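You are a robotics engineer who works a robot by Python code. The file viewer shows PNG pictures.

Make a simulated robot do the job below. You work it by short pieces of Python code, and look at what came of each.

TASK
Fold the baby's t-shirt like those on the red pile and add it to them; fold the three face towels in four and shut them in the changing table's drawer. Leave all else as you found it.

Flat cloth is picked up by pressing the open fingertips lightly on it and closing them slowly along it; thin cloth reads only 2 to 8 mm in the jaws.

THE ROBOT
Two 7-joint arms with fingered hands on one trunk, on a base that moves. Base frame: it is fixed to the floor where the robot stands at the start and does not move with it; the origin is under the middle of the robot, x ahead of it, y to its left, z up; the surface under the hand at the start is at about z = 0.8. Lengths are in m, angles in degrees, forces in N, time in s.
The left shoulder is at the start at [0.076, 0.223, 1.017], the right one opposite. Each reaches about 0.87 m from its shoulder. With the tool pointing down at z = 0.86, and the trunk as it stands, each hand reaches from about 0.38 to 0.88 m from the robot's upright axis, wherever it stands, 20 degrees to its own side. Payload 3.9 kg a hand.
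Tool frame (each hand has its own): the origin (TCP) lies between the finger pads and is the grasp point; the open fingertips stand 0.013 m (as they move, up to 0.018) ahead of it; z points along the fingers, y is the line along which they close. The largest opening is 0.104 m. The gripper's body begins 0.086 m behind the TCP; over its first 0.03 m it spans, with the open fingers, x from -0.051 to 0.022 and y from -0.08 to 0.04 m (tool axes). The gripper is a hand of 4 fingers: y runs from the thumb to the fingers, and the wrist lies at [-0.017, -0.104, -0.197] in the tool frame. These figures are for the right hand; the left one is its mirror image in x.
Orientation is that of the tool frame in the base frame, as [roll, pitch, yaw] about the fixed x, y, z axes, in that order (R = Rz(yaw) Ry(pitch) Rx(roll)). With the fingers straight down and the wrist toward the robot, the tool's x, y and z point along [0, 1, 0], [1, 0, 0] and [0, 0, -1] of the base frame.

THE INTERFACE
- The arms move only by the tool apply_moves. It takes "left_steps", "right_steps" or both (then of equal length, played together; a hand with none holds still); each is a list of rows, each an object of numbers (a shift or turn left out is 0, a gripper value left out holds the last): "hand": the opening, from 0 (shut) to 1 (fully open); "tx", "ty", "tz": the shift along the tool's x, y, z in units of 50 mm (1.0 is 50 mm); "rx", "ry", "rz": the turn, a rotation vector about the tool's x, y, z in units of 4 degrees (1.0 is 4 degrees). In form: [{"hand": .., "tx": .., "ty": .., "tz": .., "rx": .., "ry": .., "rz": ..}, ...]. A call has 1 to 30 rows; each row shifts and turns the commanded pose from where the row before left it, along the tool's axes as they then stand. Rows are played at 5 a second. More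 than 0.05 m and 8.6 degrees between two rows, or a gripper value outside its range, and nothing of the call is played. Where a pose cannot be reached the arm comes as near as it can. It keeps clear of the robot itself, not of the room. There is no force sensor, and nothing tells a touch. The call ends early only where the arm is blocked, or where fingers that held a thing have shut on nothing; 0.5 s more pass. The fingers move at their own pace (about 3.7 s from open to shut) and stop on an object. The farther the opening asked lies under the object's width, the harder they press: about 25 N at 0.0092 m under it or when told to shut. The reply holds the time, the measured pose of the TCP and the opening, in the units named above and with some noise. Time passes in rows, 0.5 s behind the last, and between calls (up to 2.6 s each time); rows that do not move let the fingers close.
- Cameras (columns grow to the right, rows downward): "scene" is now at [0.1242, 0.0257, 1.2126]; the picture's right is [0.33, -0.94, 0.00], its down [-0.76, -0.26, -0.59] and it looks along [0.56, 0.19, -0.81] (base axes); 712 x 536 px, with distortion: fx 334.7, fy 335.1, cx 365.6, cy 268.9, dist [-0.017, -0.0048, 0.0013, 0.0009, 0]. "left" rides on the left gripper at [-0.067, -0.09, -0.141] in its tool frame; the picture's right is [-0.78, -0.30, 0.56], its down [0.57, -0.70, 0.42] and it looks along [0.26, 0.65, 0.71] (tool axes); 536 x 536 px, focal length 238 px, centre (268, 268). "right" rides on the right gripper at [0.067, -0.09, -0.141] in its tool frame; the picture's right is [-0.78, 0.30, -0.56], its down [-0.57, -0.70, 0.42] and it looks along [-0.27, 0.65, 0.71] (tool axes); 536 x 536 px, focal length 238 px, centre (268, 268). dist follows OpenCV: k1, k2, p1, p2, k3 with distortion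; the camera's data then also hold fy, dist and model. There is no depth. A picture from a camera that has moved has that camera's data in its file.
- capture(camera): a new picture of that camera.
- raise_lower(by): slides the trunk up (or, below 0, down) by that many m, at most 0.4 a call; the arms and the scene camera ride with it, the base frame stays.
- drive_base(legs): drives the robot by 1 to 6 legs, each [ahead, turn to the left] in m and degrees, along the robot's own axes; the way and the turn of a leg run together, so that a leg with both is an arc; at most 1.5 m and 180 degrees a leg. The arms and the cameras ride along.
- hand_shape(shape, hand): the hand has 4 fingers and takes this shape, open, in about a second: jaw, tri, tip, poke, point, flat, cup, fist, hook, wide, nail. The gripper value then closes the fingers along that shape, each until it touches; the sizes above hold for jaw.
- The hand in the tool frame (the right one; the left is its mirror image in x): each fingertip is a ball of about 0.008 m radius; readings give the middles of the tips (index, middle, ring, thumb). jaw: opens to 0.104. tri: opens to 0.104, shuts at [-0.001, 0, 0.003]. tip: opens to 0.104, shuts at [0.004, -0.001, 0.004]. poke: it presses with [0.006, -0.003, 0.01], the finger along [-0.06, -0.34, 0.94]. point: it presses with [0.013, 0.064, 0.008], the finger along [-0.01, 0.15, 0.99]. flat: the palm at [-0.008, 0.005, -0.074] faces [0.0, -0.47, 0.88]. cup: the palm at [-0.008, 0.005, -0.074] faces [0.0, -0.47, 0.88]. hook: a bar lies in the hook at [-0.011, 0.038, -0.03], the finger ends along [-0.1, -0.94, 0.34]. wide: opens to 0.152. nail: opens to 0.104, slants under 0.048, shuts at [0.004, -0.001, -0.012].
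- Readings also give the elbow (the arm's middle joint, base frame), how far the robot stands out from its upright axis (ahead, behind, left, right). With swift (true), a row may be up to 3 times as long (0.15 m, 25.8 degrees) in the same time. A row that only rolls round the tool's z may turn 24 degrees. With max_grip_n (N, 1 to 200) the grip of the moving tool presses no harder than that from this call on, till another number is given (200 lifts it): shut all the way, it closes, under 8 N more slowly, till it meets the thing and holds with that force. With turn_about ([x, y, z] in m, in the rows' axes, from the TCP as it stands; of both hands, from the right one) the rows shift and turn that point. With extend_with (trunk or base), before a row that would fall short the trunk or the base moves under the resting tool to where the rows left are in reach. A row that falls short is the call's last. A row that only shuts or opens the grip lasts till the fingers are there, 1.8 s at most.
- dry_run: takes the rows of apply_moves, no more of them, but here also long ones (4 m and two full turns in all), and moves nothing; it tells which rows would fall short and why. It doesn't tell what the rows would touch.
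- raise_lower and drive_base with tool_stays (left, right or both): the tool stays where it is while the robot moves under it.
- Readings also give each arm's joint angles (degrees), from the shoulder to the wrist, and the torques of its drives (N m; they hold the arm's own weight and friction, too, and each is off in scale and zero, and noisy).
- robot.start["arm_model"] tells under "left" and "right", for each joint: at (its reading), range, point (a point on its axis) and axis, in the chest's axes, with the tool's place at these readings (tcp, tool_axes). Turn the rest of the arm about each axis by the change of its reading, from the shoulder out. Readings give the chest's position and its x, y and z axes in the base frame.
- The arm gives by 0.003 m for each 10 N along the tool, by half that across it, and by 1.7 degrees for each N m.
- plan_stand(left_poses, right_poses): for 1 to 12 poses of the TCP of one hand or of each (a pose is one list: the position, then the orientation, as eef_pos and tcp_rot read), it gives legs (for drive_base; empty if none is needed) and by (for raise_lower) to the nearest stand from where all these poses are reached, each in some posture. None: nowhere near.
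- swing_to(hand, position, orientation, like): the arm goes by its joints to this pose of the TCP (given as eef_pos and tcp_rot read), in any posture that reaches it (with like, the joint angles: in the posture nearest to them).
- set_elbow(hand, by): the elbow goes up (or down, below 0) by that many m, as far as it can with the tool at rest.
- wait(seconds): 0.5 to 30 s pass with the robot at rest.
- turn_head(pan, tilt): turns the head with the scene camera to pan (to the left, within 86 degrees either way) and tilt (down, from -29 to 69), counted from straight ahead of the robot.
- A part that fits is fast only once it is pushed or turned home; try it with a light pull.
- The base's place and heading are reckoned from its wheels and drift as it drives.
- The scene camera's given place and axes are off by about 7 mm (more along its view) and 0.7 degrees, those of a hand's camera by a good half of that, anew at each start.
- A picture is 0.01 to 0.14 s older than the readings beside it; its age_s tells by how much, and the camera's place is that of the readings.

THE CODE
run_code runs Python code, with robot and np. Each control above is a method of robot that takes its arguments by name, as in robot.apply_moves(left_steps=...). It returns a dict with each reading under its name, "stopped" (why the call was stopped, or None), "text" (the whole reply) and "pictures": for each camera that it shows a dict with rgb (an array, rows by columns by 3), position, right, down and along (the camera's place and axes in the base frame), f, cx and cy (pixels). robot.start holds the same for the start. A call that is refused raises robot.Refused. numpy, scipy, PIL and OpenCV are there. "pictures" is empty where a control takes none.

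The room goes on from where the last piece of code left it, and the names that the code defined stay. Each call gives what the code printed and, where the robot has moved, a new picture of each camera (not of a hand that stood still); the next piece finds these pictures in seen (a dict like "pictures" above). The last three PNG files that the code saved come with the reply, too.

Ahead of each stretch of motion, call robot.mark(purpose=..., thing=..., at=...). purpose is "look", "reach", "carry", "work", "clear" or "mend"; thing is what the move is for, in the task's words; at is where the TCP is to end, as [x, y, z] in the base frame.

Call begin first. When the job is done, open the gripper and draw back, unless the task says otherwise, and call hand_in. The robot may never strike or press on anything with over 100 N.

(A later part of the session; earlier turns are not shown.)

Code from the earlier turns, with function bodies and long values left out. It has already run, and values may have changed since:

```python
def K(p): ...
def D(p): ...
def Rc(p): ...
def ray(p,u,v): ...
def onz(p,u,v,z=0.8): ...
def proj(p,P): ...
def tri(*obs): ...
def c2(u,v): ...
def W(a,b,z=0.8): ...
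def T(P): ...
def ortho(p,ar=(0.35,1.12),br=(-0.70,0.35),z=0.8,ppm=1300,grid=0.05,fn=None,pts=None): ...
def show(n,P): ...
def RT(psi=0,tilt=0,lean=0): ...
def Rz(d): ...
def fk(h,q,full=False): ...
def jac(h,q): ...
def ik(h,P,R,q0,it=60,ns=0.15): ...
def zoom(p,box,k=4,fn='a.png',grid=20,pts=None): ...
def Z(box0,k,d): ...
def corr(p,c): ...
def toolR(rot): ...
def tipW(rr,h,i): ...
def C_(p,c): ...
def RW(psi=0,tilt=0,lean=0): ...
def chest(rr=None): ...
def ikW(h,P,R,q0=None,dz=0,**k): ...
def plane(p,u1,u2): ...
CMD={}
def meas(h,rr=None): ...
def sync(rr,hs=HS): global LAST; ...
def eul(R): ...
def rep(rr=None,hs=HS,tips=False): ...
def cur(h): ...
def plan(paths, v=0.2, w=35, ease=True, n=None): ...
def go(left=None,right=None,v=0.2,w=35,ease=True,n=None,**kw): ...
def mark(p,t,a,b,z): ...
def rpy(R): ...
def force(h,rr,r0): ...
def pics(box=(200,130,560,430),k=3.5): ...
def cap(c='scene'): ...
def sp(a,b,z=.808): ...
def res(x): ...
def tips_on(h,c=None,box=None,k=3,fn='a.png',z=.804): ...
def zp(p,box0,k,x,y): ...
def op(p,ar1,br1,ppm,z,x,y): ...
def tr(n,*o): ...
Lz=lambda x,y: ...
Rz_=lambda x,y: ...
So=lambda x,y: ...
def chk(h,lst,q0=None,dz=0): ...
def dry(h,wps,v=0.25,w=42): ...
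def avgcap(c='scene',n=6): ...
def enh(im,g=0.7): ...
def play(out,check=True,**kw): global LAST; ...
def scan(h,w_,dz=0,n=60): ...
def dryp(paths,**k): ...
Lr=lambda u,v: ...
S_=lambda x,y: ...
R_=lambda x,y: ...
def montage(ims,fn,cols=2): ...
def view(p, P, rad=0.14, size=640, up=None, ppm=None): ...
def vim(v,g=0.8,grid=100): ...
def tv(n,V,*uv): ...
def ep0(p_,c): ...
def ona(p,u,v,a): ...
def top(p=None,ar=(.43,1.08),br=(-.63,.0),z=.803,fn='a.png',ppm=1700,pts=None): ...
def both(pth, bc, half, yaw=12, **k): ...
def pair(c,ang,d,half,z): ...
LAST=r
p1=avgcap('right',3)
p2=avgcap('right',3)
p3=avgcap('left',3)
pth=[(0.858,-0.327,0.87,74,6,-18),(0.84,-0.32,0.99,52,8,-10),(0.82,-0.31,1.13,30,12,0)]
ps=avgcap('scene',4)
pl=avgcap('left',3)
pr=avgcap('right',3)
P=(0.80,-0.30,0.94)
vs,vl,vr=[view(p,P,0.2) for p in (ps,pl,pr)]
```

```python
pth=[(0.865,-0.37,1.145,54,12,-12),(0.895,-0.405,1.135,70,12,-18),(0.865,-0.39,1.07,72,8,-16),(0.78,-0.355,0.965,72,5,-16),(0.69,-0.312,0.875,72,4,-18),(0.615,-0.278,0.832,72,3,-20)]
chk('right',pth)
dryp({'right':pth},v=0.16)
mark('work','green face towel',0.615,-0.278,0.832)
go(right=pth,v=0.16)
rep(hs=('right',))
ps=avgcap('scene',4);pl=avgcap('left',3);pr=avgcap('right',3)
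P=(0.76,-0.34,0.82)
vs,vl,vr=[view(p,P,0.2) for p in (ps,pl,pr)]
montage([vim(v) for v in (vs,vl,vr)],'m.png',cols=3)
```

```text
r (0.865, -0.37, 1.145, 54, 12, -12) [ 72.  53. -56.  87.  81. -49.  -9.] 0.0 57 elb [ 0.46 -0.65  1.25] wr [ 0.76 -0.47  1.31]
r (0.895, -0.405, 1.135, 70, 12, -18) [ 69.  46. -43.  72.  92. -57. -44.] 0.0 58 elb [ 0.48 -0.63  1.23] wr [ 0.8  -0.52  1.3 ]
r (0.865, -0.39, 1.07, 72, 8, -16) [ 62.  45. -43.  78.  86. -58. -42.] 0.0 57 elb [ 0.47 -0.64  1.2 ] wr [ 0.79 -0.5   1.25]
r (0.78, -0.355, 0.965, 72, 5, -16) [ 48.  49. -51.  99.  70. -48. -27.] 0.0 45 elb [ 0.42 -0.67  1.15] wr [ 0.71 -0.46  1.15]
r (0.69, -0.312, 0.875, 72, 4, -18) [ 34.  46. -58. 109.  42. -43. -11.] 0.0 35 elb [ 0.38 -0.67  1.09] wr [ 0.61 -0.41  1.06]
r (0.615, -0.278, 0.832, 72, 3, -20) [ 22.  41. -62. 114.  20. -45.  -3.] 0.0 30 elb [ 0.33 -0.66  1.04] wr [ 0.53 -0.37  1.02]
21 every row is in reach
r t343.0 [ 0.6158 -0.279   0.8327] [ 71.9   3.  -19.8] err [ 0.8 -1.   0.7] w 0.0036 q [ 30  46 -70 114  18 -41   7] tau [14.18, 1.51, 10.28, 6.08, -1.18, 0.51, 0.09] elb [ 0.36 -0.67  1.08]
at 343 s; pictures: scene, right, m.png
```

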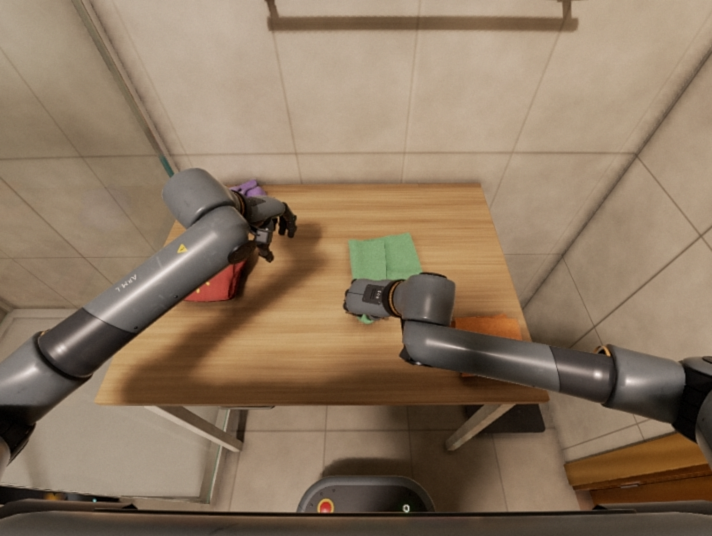

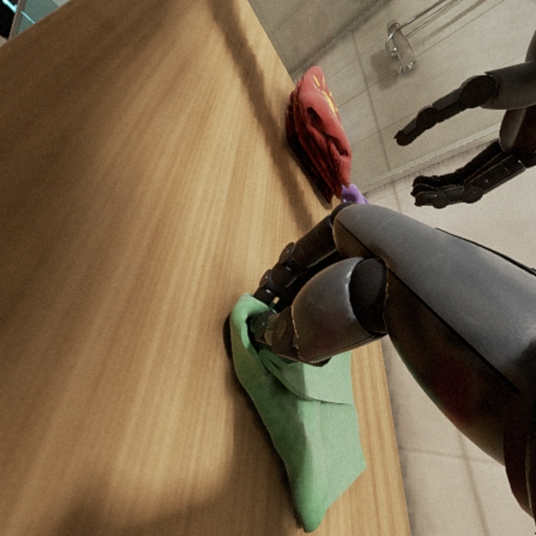

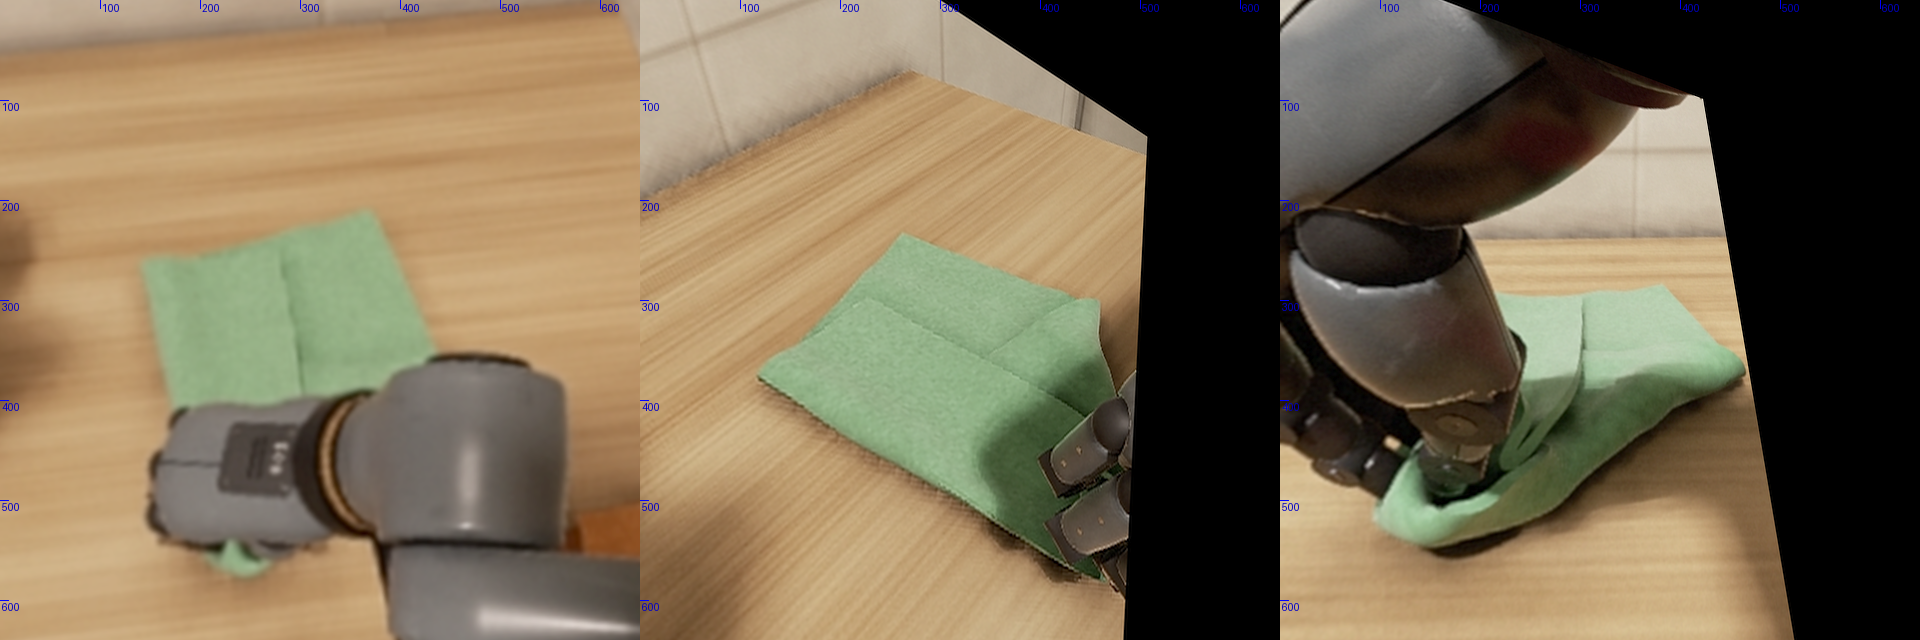

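```python
ps=avgcap('scene',8);pl=avgcap('left',8);pr=avgcap('right',6)
top(pl,ar=(0.62,0.92),br=(-0.48,-0.18),z=0.806,fn='t1.png',ppm=2600)
top(ps,ar=(0.62,0.92),br=(-0.48,-0.18),z=0.806,fn='t2.png',ppm=2600)
P=(0.82,-0.32,0.81)
vs,vl,vr=[view(p,P,0.08) for p in (ps,pl,pr)]
montage([vim(v,g=1.2) for v in (vs,vl,vr)],'m.png',cols=3)
```

```text
at 343 s; pictures: t1.png, t2.png, m.png
```

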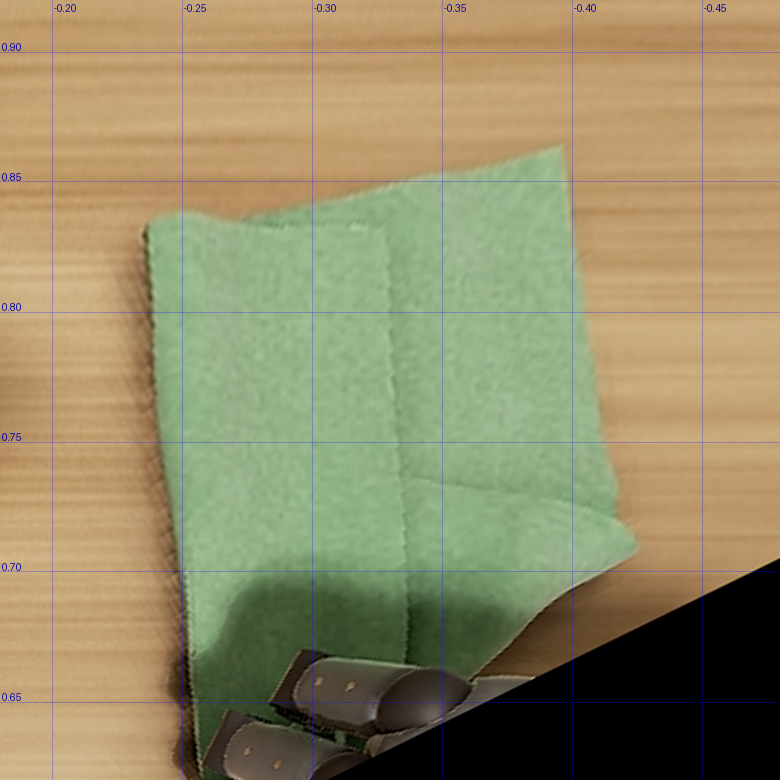

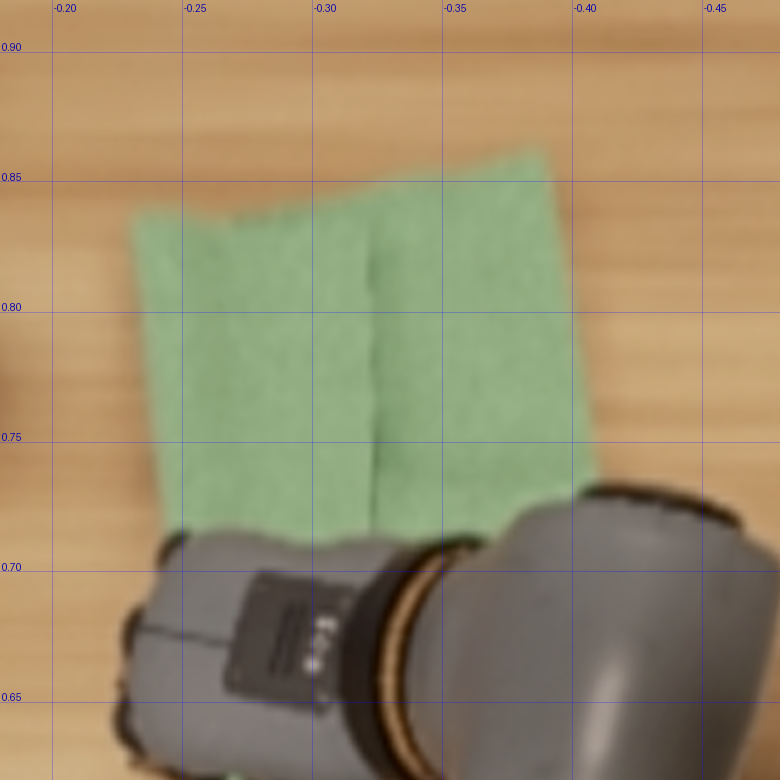

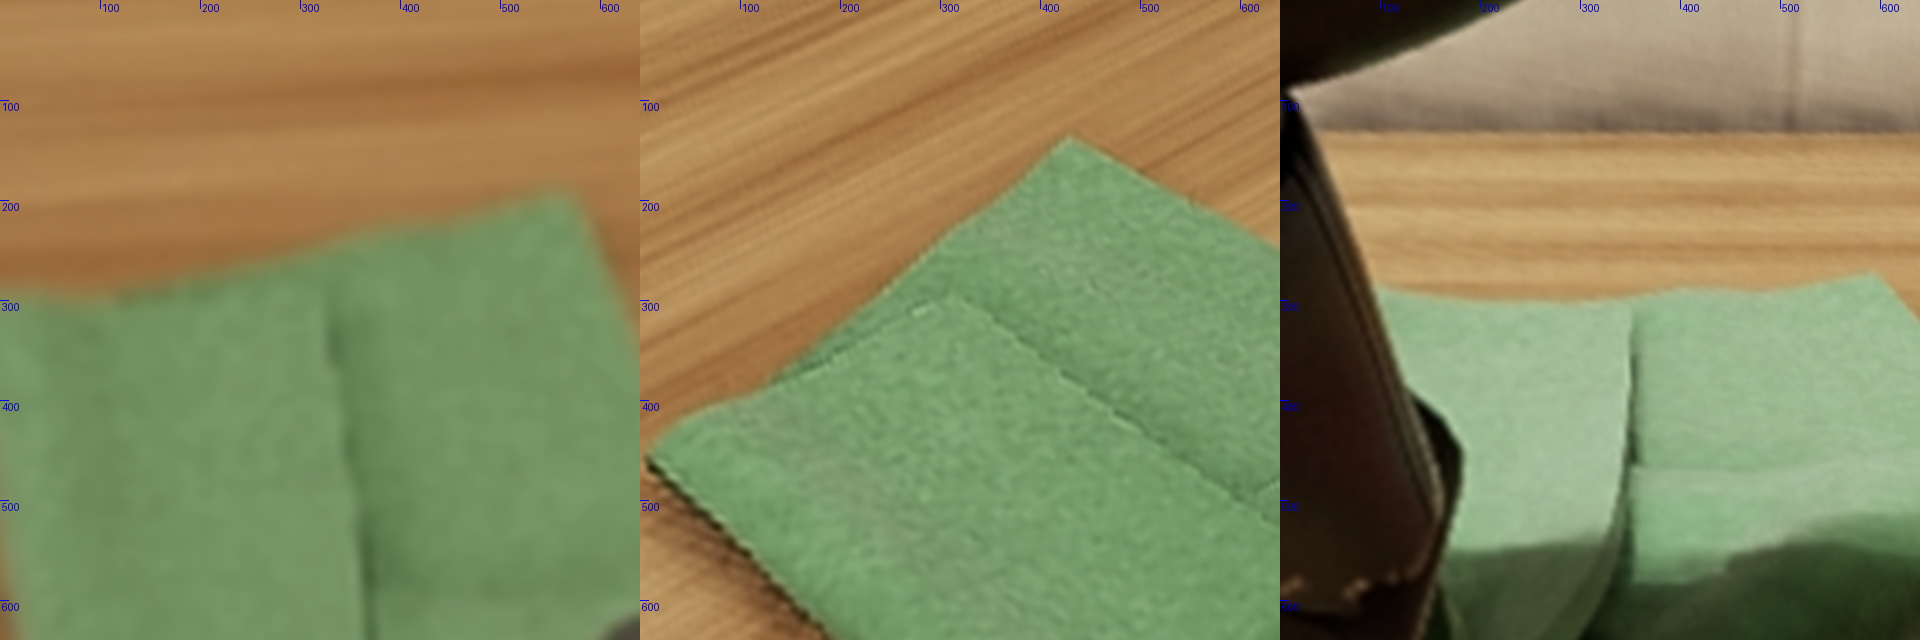

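```python
for psi,lean in [(-80,0),(-80,8),(-80,14),(-70,0),(-70,8)]:
    print(psi,lean,end=' ');dryp({'left':[(0.78,-0.22,0.92,psi*0.7,0,lean*0.7),(0.808,-0.308,0.86,psi,0,lean),(0.811,-0.312,0.817,psi,0,lean)]})
print(np.round(LAST['left_fingertips'],4), np.round(LAST['right_fingertips'],4))
tl=np.array([[-0.009,0.028,0.004],[0.011,0.028,0.004],[0.032,0.028,0],[0,-0.028,0.002]])
for psi,tilt,lean in [(-80,0,8),(-80,2,8),(-80,2,14)]:
    print([ (T(W(0.811,-0.312,0.817)+RW(psi,tilt,lean)@t)).round(4) for t in tl], T(W(0.811,-0.312,0.817)+RW(psi,tilt,lean)@np.array([-0.067,-0.09,-0.141])).round(3))
P_,R_=CMD['right'];print('r cam',T(P_+R_@np.array([0.067,-0.09,-0.141])).round(3),'r wrist',T(P_+R_@np.array([-0.017,-0.104,-0.197])).round(3),'ring back',T(P_+R_@np.array([-0.051,0.0,-0.11])).round(3))
```

```text
-80 0 11 left hand would fall short: row 11 (row 11: the arm is stretched; short by 0.021 m and 0.0 degrees; the last pose is in reach with the trunk moved by -0.05 m; with extend_with the robot looks for a place from which the rows are in
-80 8 12 every row is in reach
-80 14 12 every row is in reach
-70 0 10 every row is in reach
-70 8 10 every row is in reach
[[-0.01    0.0332  0.004 ]
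 [ 0.0109  0.0324  0.0043]
 [ 0.0319  0.0334 -0.0002]
 [ 0.0012 -0.0343  0.002 ]] [[ 0.0074  0.0106  0.0046]
 [-0.0106  0.0095  0.004 ]
 [-0.0304  0.0042 -0.0001]
 [ 0.0006 -0.0071  0.0019]]
[array([ 0.8076, -0.341 ,  0.8118]), array([ 0.8271, -0.3376,  0.8146]), array([ 0.8471, -0.3341,  0.8215]), array([ 0.8064, -0.2844,  0.815 ])] [ 0.711 -0.238  0.947]
[array([ 0.8077, -0.3412,  0.8128]), array([ 0.8271, -0.3377,  0.8155]), array([ 0.847 , -0.3339,  0.8224]), array([ 0.8064, -0.2845,  0.814 ])] [ 0.71  -0.234  0.944]
[array([ 0.8082, -0.3411,  0.8119]), array([ 0.8273, -0.3376,  0.8168]), array([ 0.8464, -0.3339,  0.8257]), array([ 0.8066, -0.2844,  0.8141])] [ 0.697 -0.236  0.934]
r cam [ 0.48  -0.335  0.937] r wrist [ 0.531 -0.37   1.017] ring back [ 0.623 -0.287  0.953]
at 343 s; pictures: scene
```

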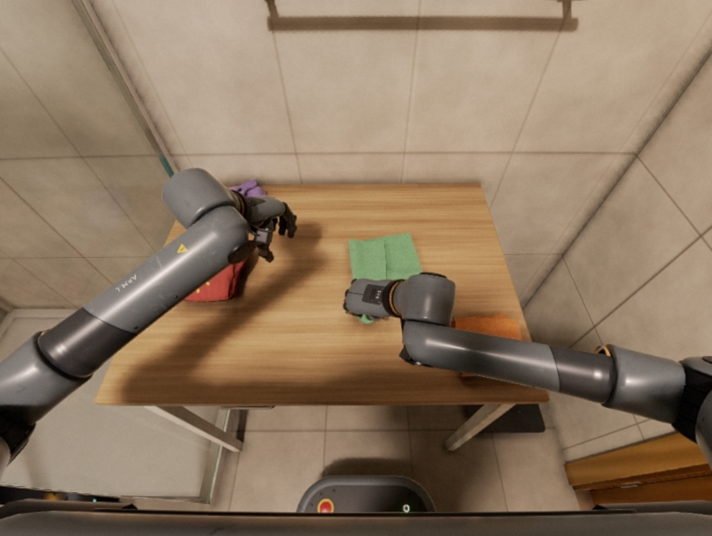

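```python
mark('reach','green face towel',0.811,-0.310,0.8175)
go(left=[(0.78,-0.22,0.92,-58,1,6,0.44),(0.808,-0.306,0.856,-80,2,8,0.42),(0.811,-0.310,0.8175,-80,2,8,0.42)],v=0.15)
rep()
p1=avgcap('left',3); p0=avgcap('right',3)
P=(0.815,-0.315,0.82)
montage([vim(view(p,P,0.07)) for p in (p1,p0)],'m.png',cols=2)
```

```text
l t346.0 [ 0.8101 -0.3114  0.8195] [-80.3   2.1   8.1] err [-0.9 -1.4  2. ] w 0.0441 q [ 57  10 -50  44  78 -49 -58] tau [21.9, 1.13, 5.3, 3.73, -0.21, 0.21, 0.02] elb [ 0.47 -0.07  1.11]
r t346.0 [ 0.6153 -0.2791  0.8331] [ 71.9   3.  -19.8] err [ 0.3 -1.1  1.1] w 0.0036 q [ 30  46 -70 114  18 -41   7] tau [13.41, 1.69, 10.48, 5.92, -1.3, 0.6, 0.15] elb [ 0.36 -0.67  1.08]
at 346 s; pictures: scene, left, m.png
```

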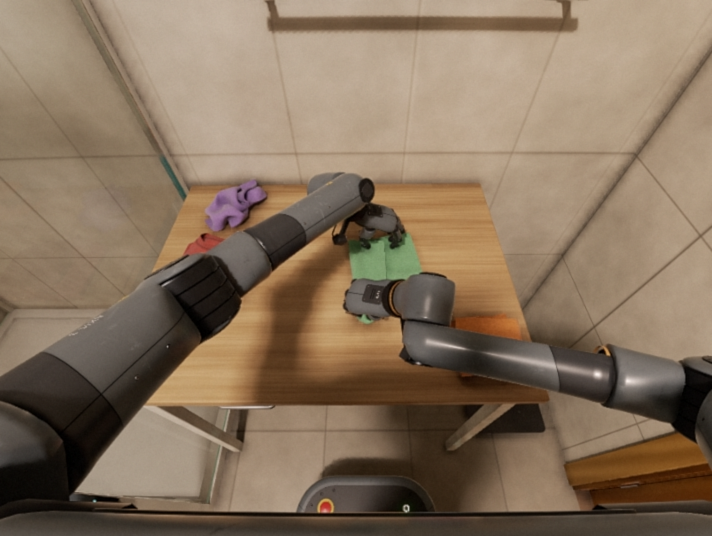

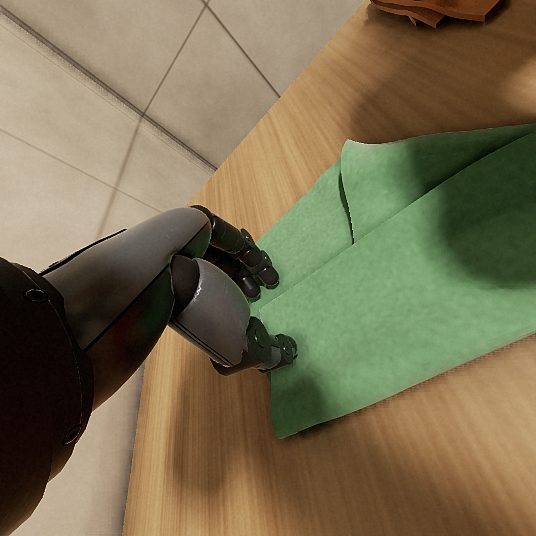

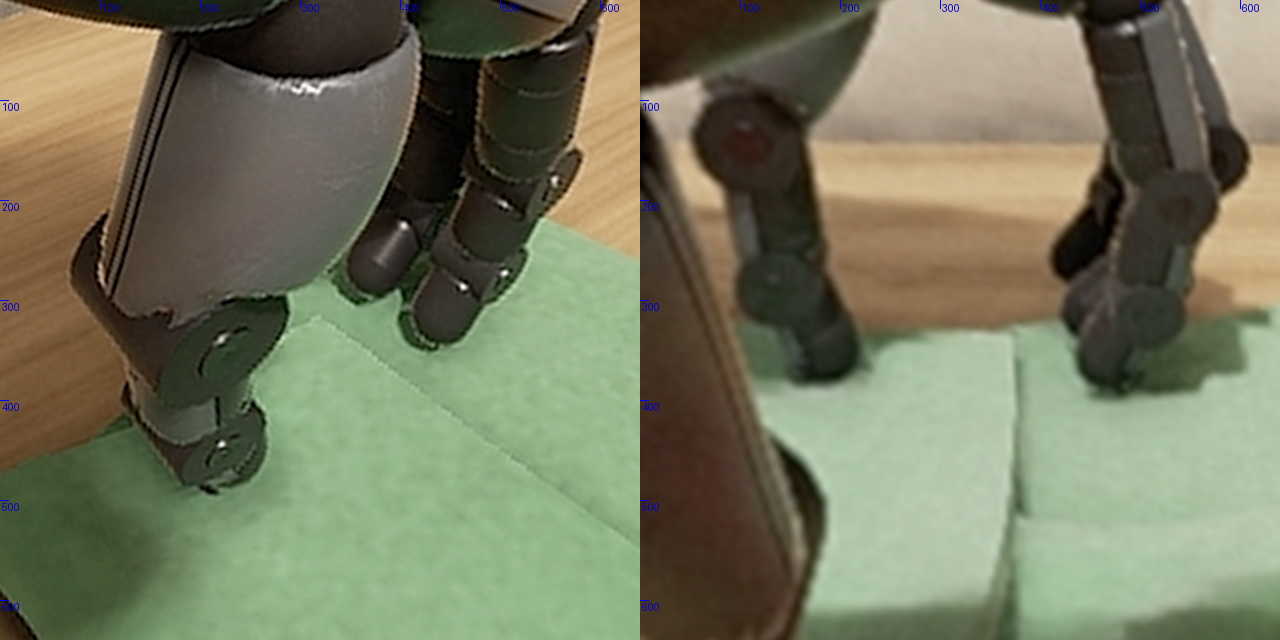

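```python
go(left=[(0.811,-0.310,0.8180,-80,2,8,0.0)],n=9,ease=False,max_grip_n=15)
rep(hs=('left',))
p1=avgcap('right',3)
mark('work','green face towel',0.805,-0.29,0.855)
go(left=[(0.805,-0.295,0.855,-78,2,8)],v=0.08)
rep(hs=('left',))
p2=avgcap('right',3);p3=avgcap('left',3)
P=(0.81,-0.305,0.83)
montage([vim(view(p,P,0.08)) for p in (p1,p2,p3)],'m.png',cols=3)
```

```text
l t348.6 [ 0.8103 -0.311   0.819 ] [-80.3   2.2   8. ] err [-0.7 -1.   1. ] w 0.0087 q [ 56  10 -50  45  78 -49 -58] tau [22.88, 1.51, 6.59, 4.03, -0.29, 0.32, -0.04] elb [ 0.47 -0.06  1.11]
l t349.8 [ 0.8045 -0.2961  0.856 ] [-78.    2.4   8.1] err [-0.5 -1.1  1. ] w 0.0039 q [ 53  19 -50  61  72 -52 -46] tau [23.61, 1.42, 8.83, 4.08, -0.29, 0.38, 0.06] elb [ 0.47 -0.02  1.11]
at 350 s; pictures: scene, left, m.png
```

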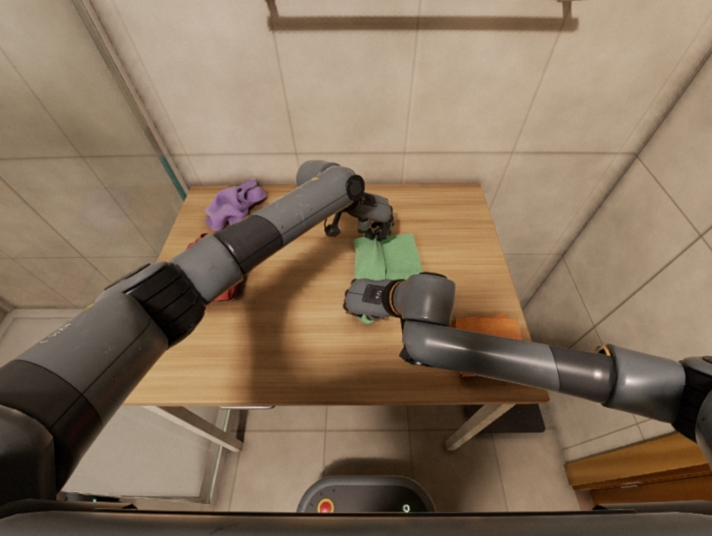

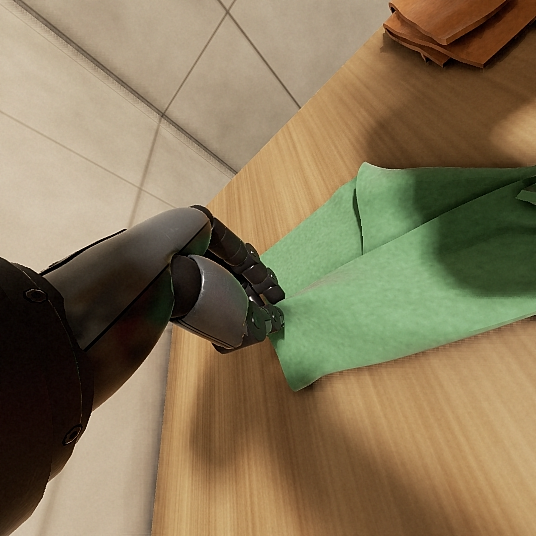

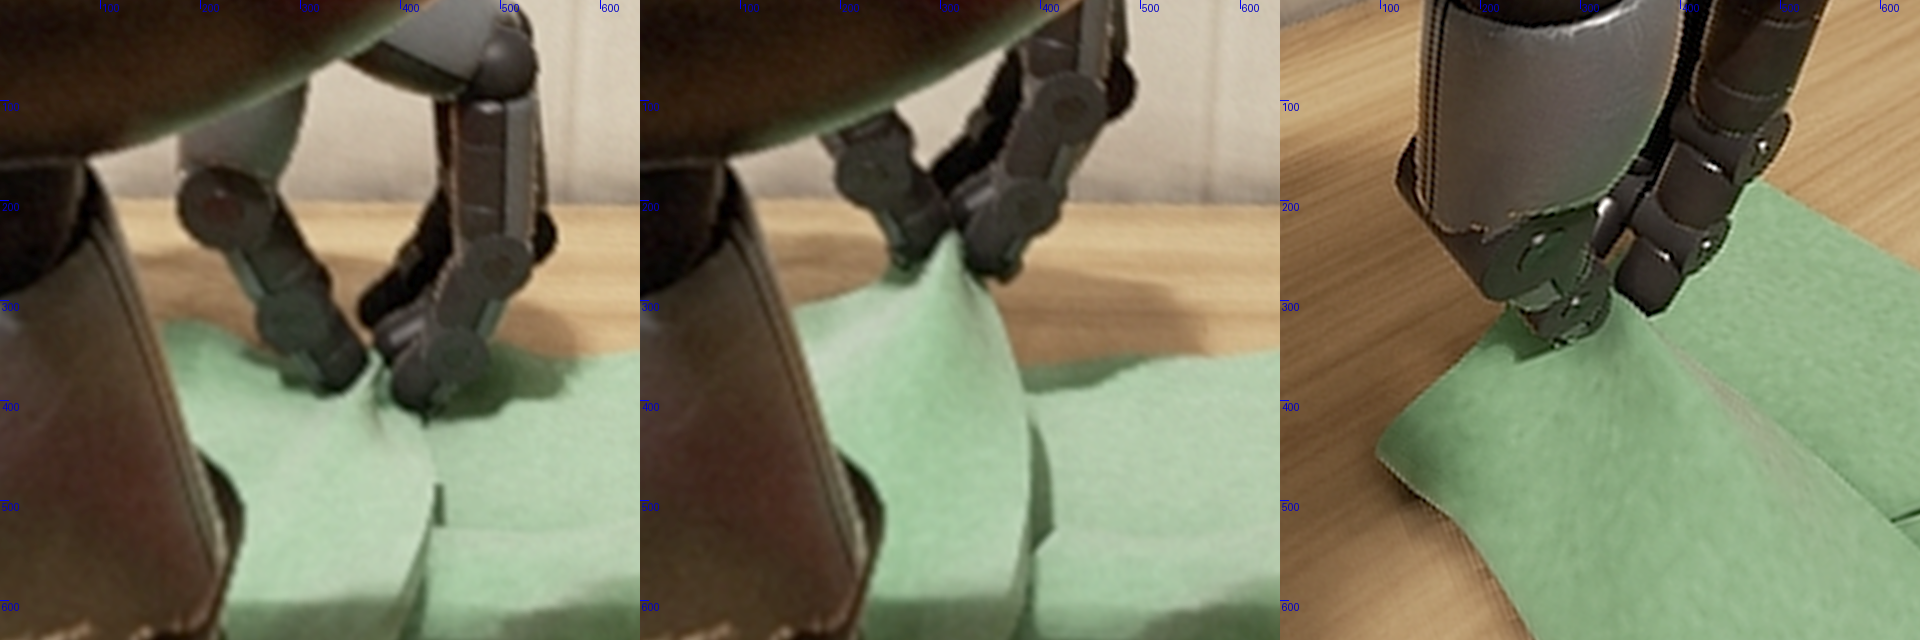

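```python
def pr2(c,ang,half): 
    u=np.array([np.cos(np.radians(ang)),np.sin(np.radians(ang))]);c=np.array(c);return c+half*u,c-half*u
K_=[((0.71,-0.252),20,0.099,0.915,0.88,(-64,2,8),(74,3,-20)),((0.745,-0.255),52,0.100,1.00,0.985,(-42,5,4),(76,4,-20)),((0.84,-0.275),88,0.100,1.068,1.068,(-16,10,0),(76,6,-20))]
Lp=[];Rp=[]
for c,ang,half,zl,zr,ol,orr in K_:
    l,r=pr2(c,ang,half);Lp.append((*l.round(4),zl,*ol));Rp.append((*r.round(4),zr,*orr))
chk('left',Lp);chk('right',Rp)
dryp({'left':Lp,'right':Rp},v=0.13)
mark('work','green face towel',*Lp[-1][:3])
go(left=Lp,right=Rp,v=0.13)
rep()
ps=avgcap('scene',3);pl=avgcap('left',2);pr=avgcap('right',2)
P=(0.84,-0.275,0.94)
vs,vl,vr=[view(p,P,0.2) for p in (ps,pl,pr)]
montage([vim(v) for v in (vs,vl,vr)],'m.png',cols=3)
```

```text
l (np.float64(0.803), np.float64(-0.2181), 0.915, -64, 2, 8) [ 47.  35. -48.  83.  64. -54. -23.] 0.0 58 elb [0.45 0.06 1.11] wr [ 0.74 -0.12  1.11]
l (np.float64(0.8066), np.float64(-0.1762), 1.0, -42, 5, 4) [ 47.  44. -44.  96.  54. -58.   8.] 0.0 48 elb [0.43 0.11 1.14] wr [ 0.72 -0.09  1.19]
l (np.float64(0.8435), np.float64(-0.1751), 1.068, -16, 10, 0) [ 53.  43. -46.  96.  39. -64.  41.] 0.0 48 elb [0.45 0.09 1.16] wr [ 0.72 -0.12  1.24]
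r (np.float64(0.617), np.float64(-0.2859), 0.88, 74, 3, -20) [ 32.  50. -67. 121.  26. -44.   3.] 0.0 23 elb [ 0.36 -0.68  1.1 ] wr [ 0.54 -0.38  1.06]
r (np.float64(0.6834), np.float64(-0.3338), 0.985, 76, 4, -20) [ 46.  62. -58. 123.  56. -44. -10.] 0.0 21 elb [ 0.39 -0.71  1.18] wr [ 0.61 -0.44  1.17]
r (np.float64(0.8365), np.float64(-0.3749), 1.068, 76, 6, -20) [ 62.  52. -51.  89.  86. -52. -39.] 0.0 55 elb [ 0.45 -0.66  1.21] wr [ 0.76 -0.48  1.25]
17 every row is in reach
l t353.6 [ 0.8435 -0.1744  1.0675] [-16.   10.   -0.3] err [-0.   0.7 -0.5] w 0.0036 q [ 48  36 -36  95  34 -69  34] tau [22.55, 2.98, 10.71, 4.37, -0.94, 0.56, 0.02] elb [0.45 0.07 1.12]
r t353.6 [ 0.8376 -0.3759  1.0679] [ 75.9   6.3 -19.9] err [ 1.1 -1.  -0.1] w 0.0036 q [ 66  54 -57  89  91 -48 -39] tau [24.75, 4.71, 15.12, 1.59, -1.04, 0.72, 0.23] elb [ 0.45 -0.66  1.23]
at 357 s; pictures: scene, right, left, m.png
```

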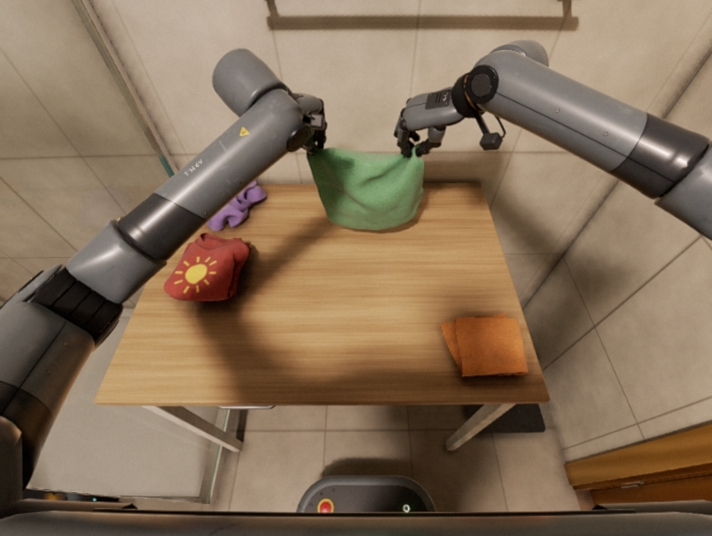

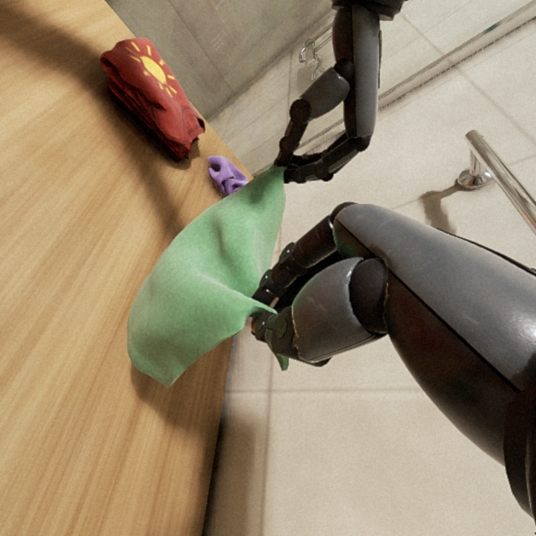

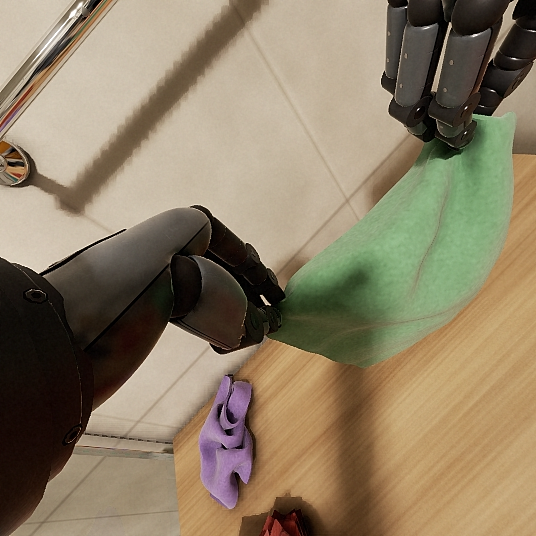

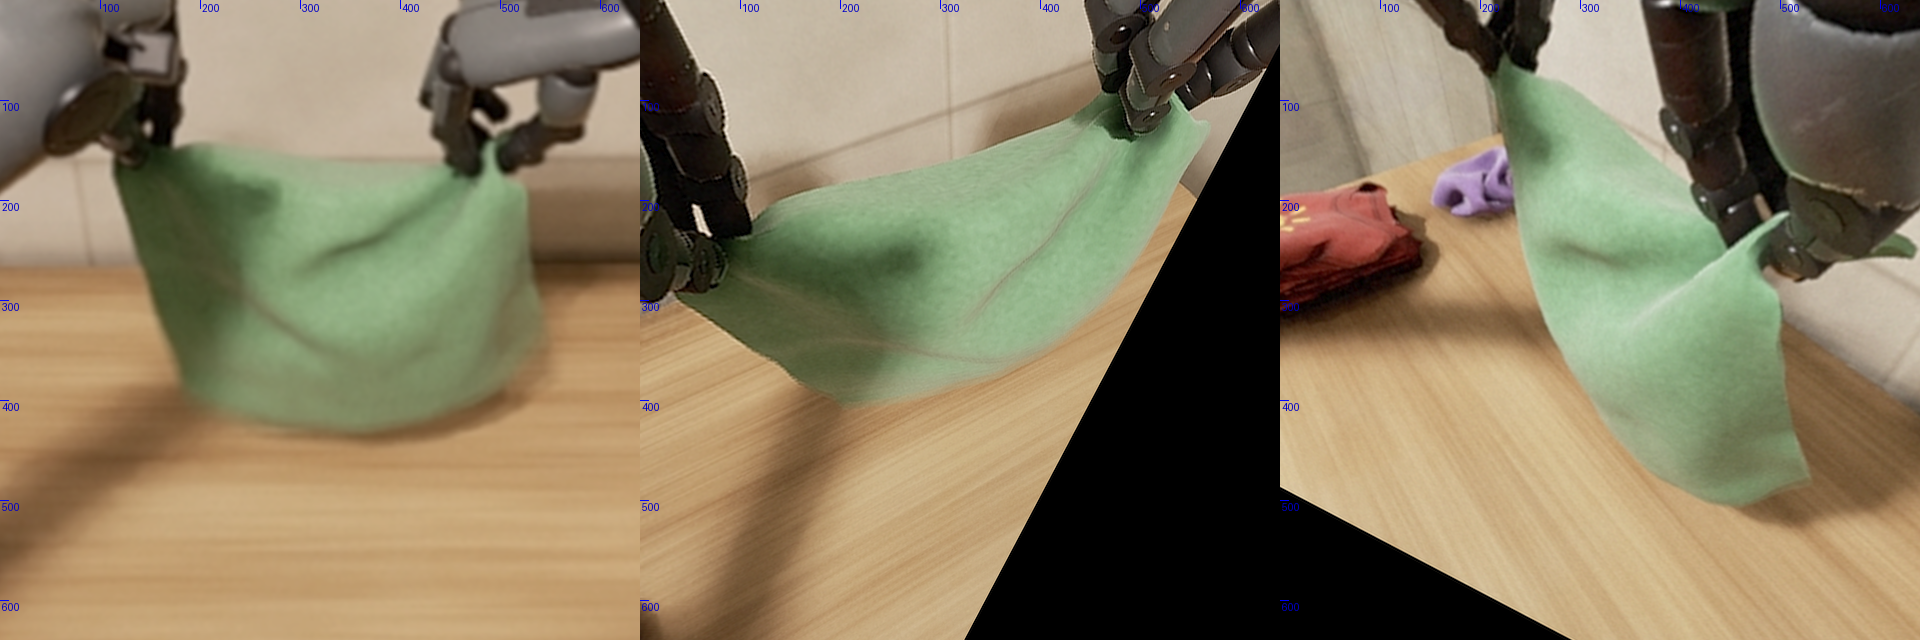

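```python
ps=avgcap('scene',4);pl=avgcap('left',3);pr=avgcap('right',3)
P=(0.85,-0.275,0.93)
vs,vl,vr=[view(p,P,0.2) for p in (ps,pl,pr)]
montage([vim(v) for v in (vs,vl,vr)],'m.png',cols=3)
```

```text
at 357 s; pictures: m.png
```

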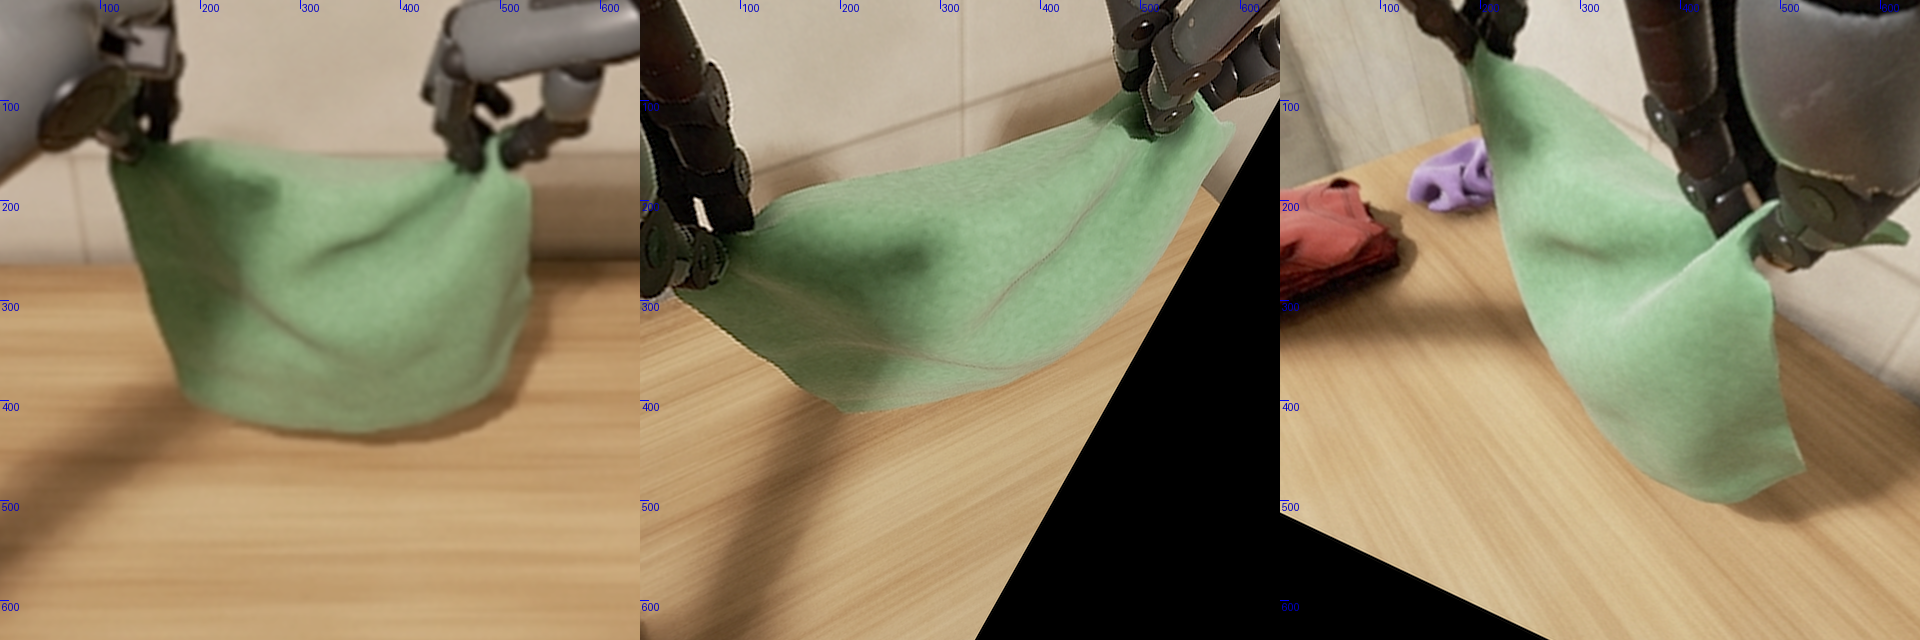

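```python
az=[(0.835,1.058,-0.385),(0.812,1.03,-0.425),(0.765,0.985,-0.43),(0.705,0.94,-0.43),(0.655,0.908,-0.43)]
Lp=[(a,b+0.102,z,-20,t,0) for (a,z,b),t in zip(az,(10,8,6,4,2))]
Rp=[(a-0.004,b-0.102,z,74,4,l) for (a,z,b),l in zip(az,(-18,-16,-14,-12,-10))]
chk('left',Lp);chk('right',Rp)
mark('work','green face towel',*Lp[-1][:3])
go(left=Lp,right=Rp,v=0.13)
rep()
ps=avgcap('scene',4);pl=avgcap('left',4);pr=avgcap('right',4)
top(ps,ar=(0.55,0.92),br=(-0.62,-0.24),z=0.803,fn='t1.png',ppm=2000)
top(pl,ar=(0.55,0.92),br=(-0.62,-0.24),z=0.803,fn='t2.png',ppm=2000)
top(pr,ar=(0.55,0.92),br=(-0.62,-0.24),z=0.803,fn='t3.png',ppm=2000)
```

```text
l (0.835, -0.28300000000000003, 1.058, -20, 10, 0) [ 57.  29. -49.  89.  32. -67.  43.] 0.0 48 elb [0.48 0.02 1.14] wr [ 0.71 -0.22  1.23]
l (0.812, -0.323, 1.03, -20, 8, 0) [ 60.  27. -57.  89.  31. -66.  51.] 0.0 49 elb [0.48 0.01 1.15] wr [ 0.69 -0.26  1.21]
l (0.765, -0.328, 0.985, -20, 6, 0) [ 56.  30. -63.  96.  28. -67.  58.] 0.0 48 elb [0.47 0.03 1.13] wr [ 0.65 -0.27  1.17]
l (0.705, -0.328, 0.94, -20, 4, 0) [ 50.  32. -68. 104.  22. -69.  64.] 0.0 40 elb [0.45 0.04 1.11] wr [ 0.6  -0.27  1.13]
l (0.655, -0.328, 0.908, -20, 2, 0) [ 46.  32. -71. 109.  17. -72.  68.] 0.0 35 elb [0.43 0.05 1.09] wr [ 0.56 -0.27  1.1 ]
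r (0.831, -0.487, 1.058, 74, 4, -18) [ 56.  60. -44.  86.  95. -58. -51.] 0.0 57 elb [ 0.42 -0.7   1.21] wr [ 0.76 -0.59  1.24]
r (0.808, -0.527, 1.03, 74, 4, -16) [ 47.  61. -36.  88.  95. -61. -55.] 0.0 54 elb [ 0.4  -0.71  1.19] wr [ 0.74 -0.63  1.22]
r (0.761, -0.532, 0.985, 74, 4, -14) [ 35.  63. -31.  97.  93. -59. -54.] 0.0 47 elb [ 0.36 -0.73  1.16] wr [ 0.7  -0.64  1.17]
r (0.701, -0.532, 0.94, 74, 4, -12) [ 21.  66. -26. 107.  91. -56. -53.] 0.0 37 elb [ 0.31 -0.75  1.15] wr [ 0.65 -0.64  1.13]
r (0.651, -0.532, 0.908, 74, 4, -10) [ 11.  67. -22. 113.  89. -53. -53.] 0.0 31 elb [ 0.27 -0.75  1.14] wr [ 0.6  -0.64  1.1 ]
l t360.6 [ 0.654  -0.3283  0.9088] [-20.2   2.1  -0.4] err [-1.  -0.3  0.8] w 0.0036 q [ 33  24 -59 108   9 -76  54] tau [15.53, -1.64, 8.97, 6.03, -0.94, 0.21, 0.01] elb [0.39 0.03 1.03]
r t360.6 [ 0.6515 -0.5332  0.9077] [ 74.    4.2 -10. ] err [ 0.5 -1.2 -0.3] w 0.0036 q [ 32  84 -52 114 106 -36 -56] tau [15.02, 7.39, 13.59, 1.23, -0.44, 0.33, 0.13] elb [ 0.3  -0.77  1.23]
at 361 s; pictures: scene, right, left, t1.png, t2.png, t3.png
```

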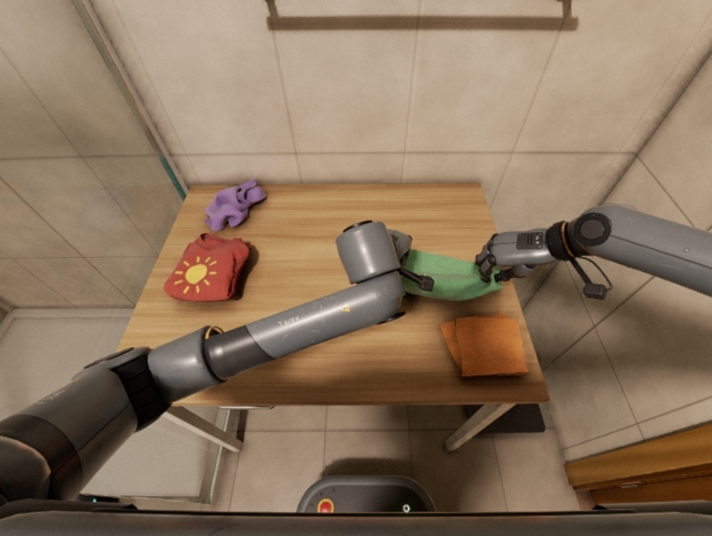

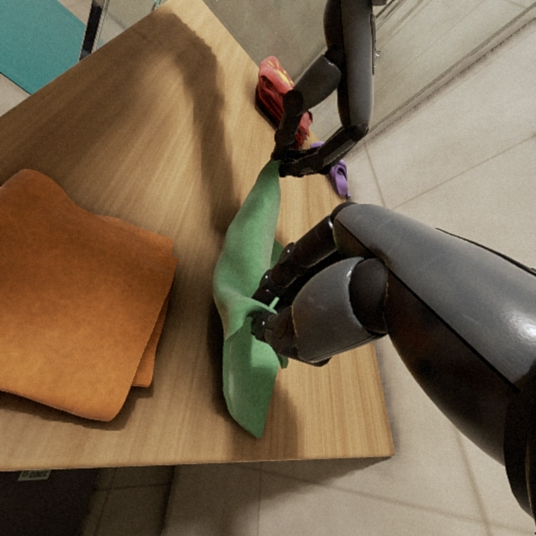

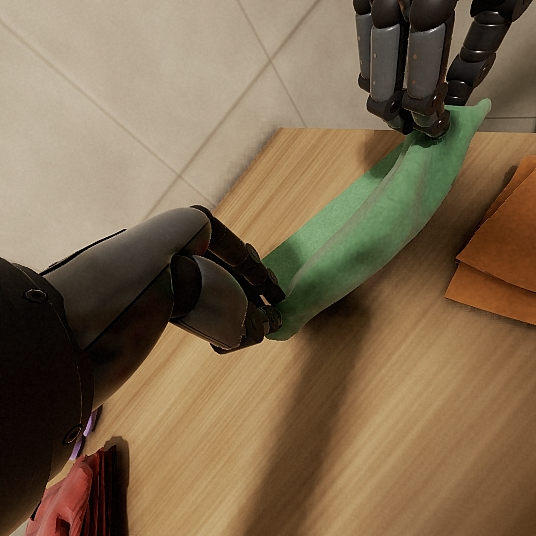

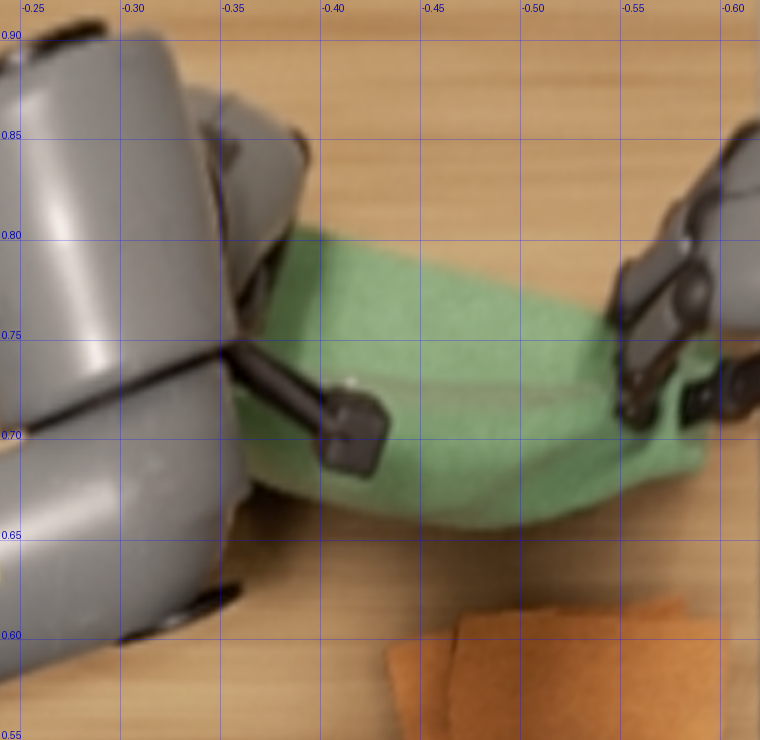

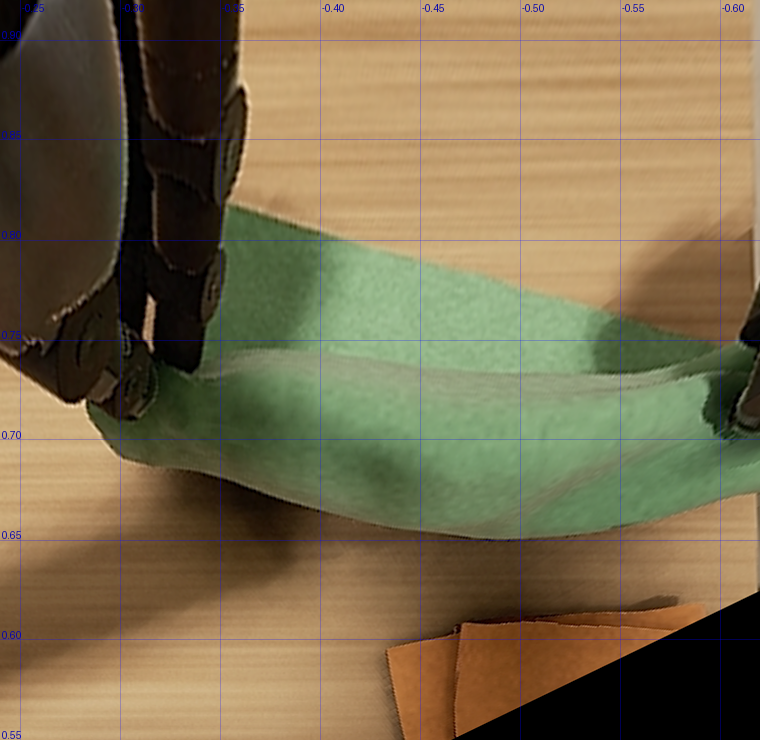

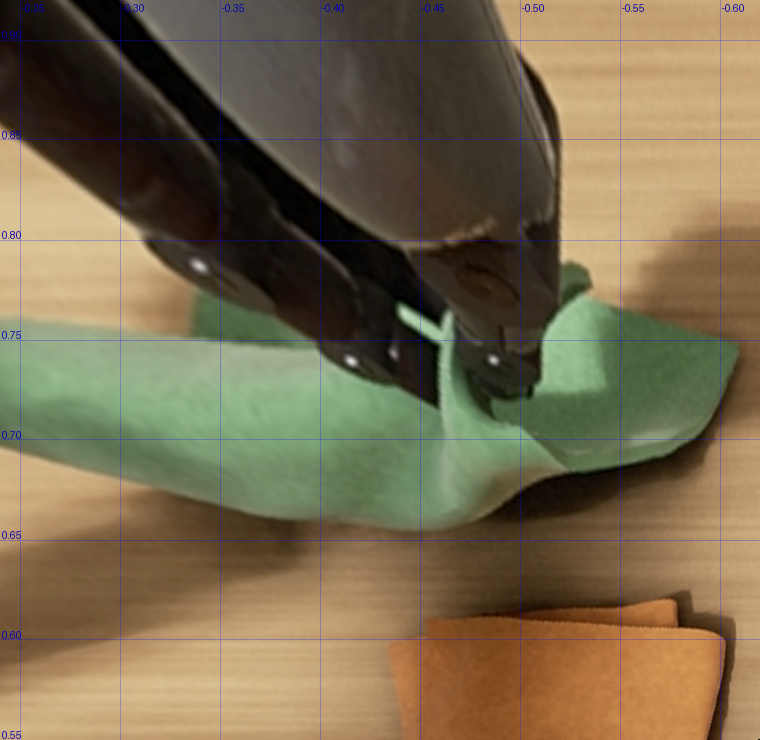

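```python
P=(0.68,-0.52,0.885)
vs,vl,vr=[view(p,P,0.09) for p in (ps,pl,pr)]
montage([vim(v,g=1.0) for v in (vs,vl,vr)],'m.png',cols=3)
P=(0.67,-0.34,0.885)
vl3,vr3=[view(p,P,0.09) for p in (pl,pr)]
montage([vim(v,g=1.0) for v in (vl3,vr3)],'m2.png',cols=2)
```

```text
at 361 s; pictures: m.png, m2.png
```

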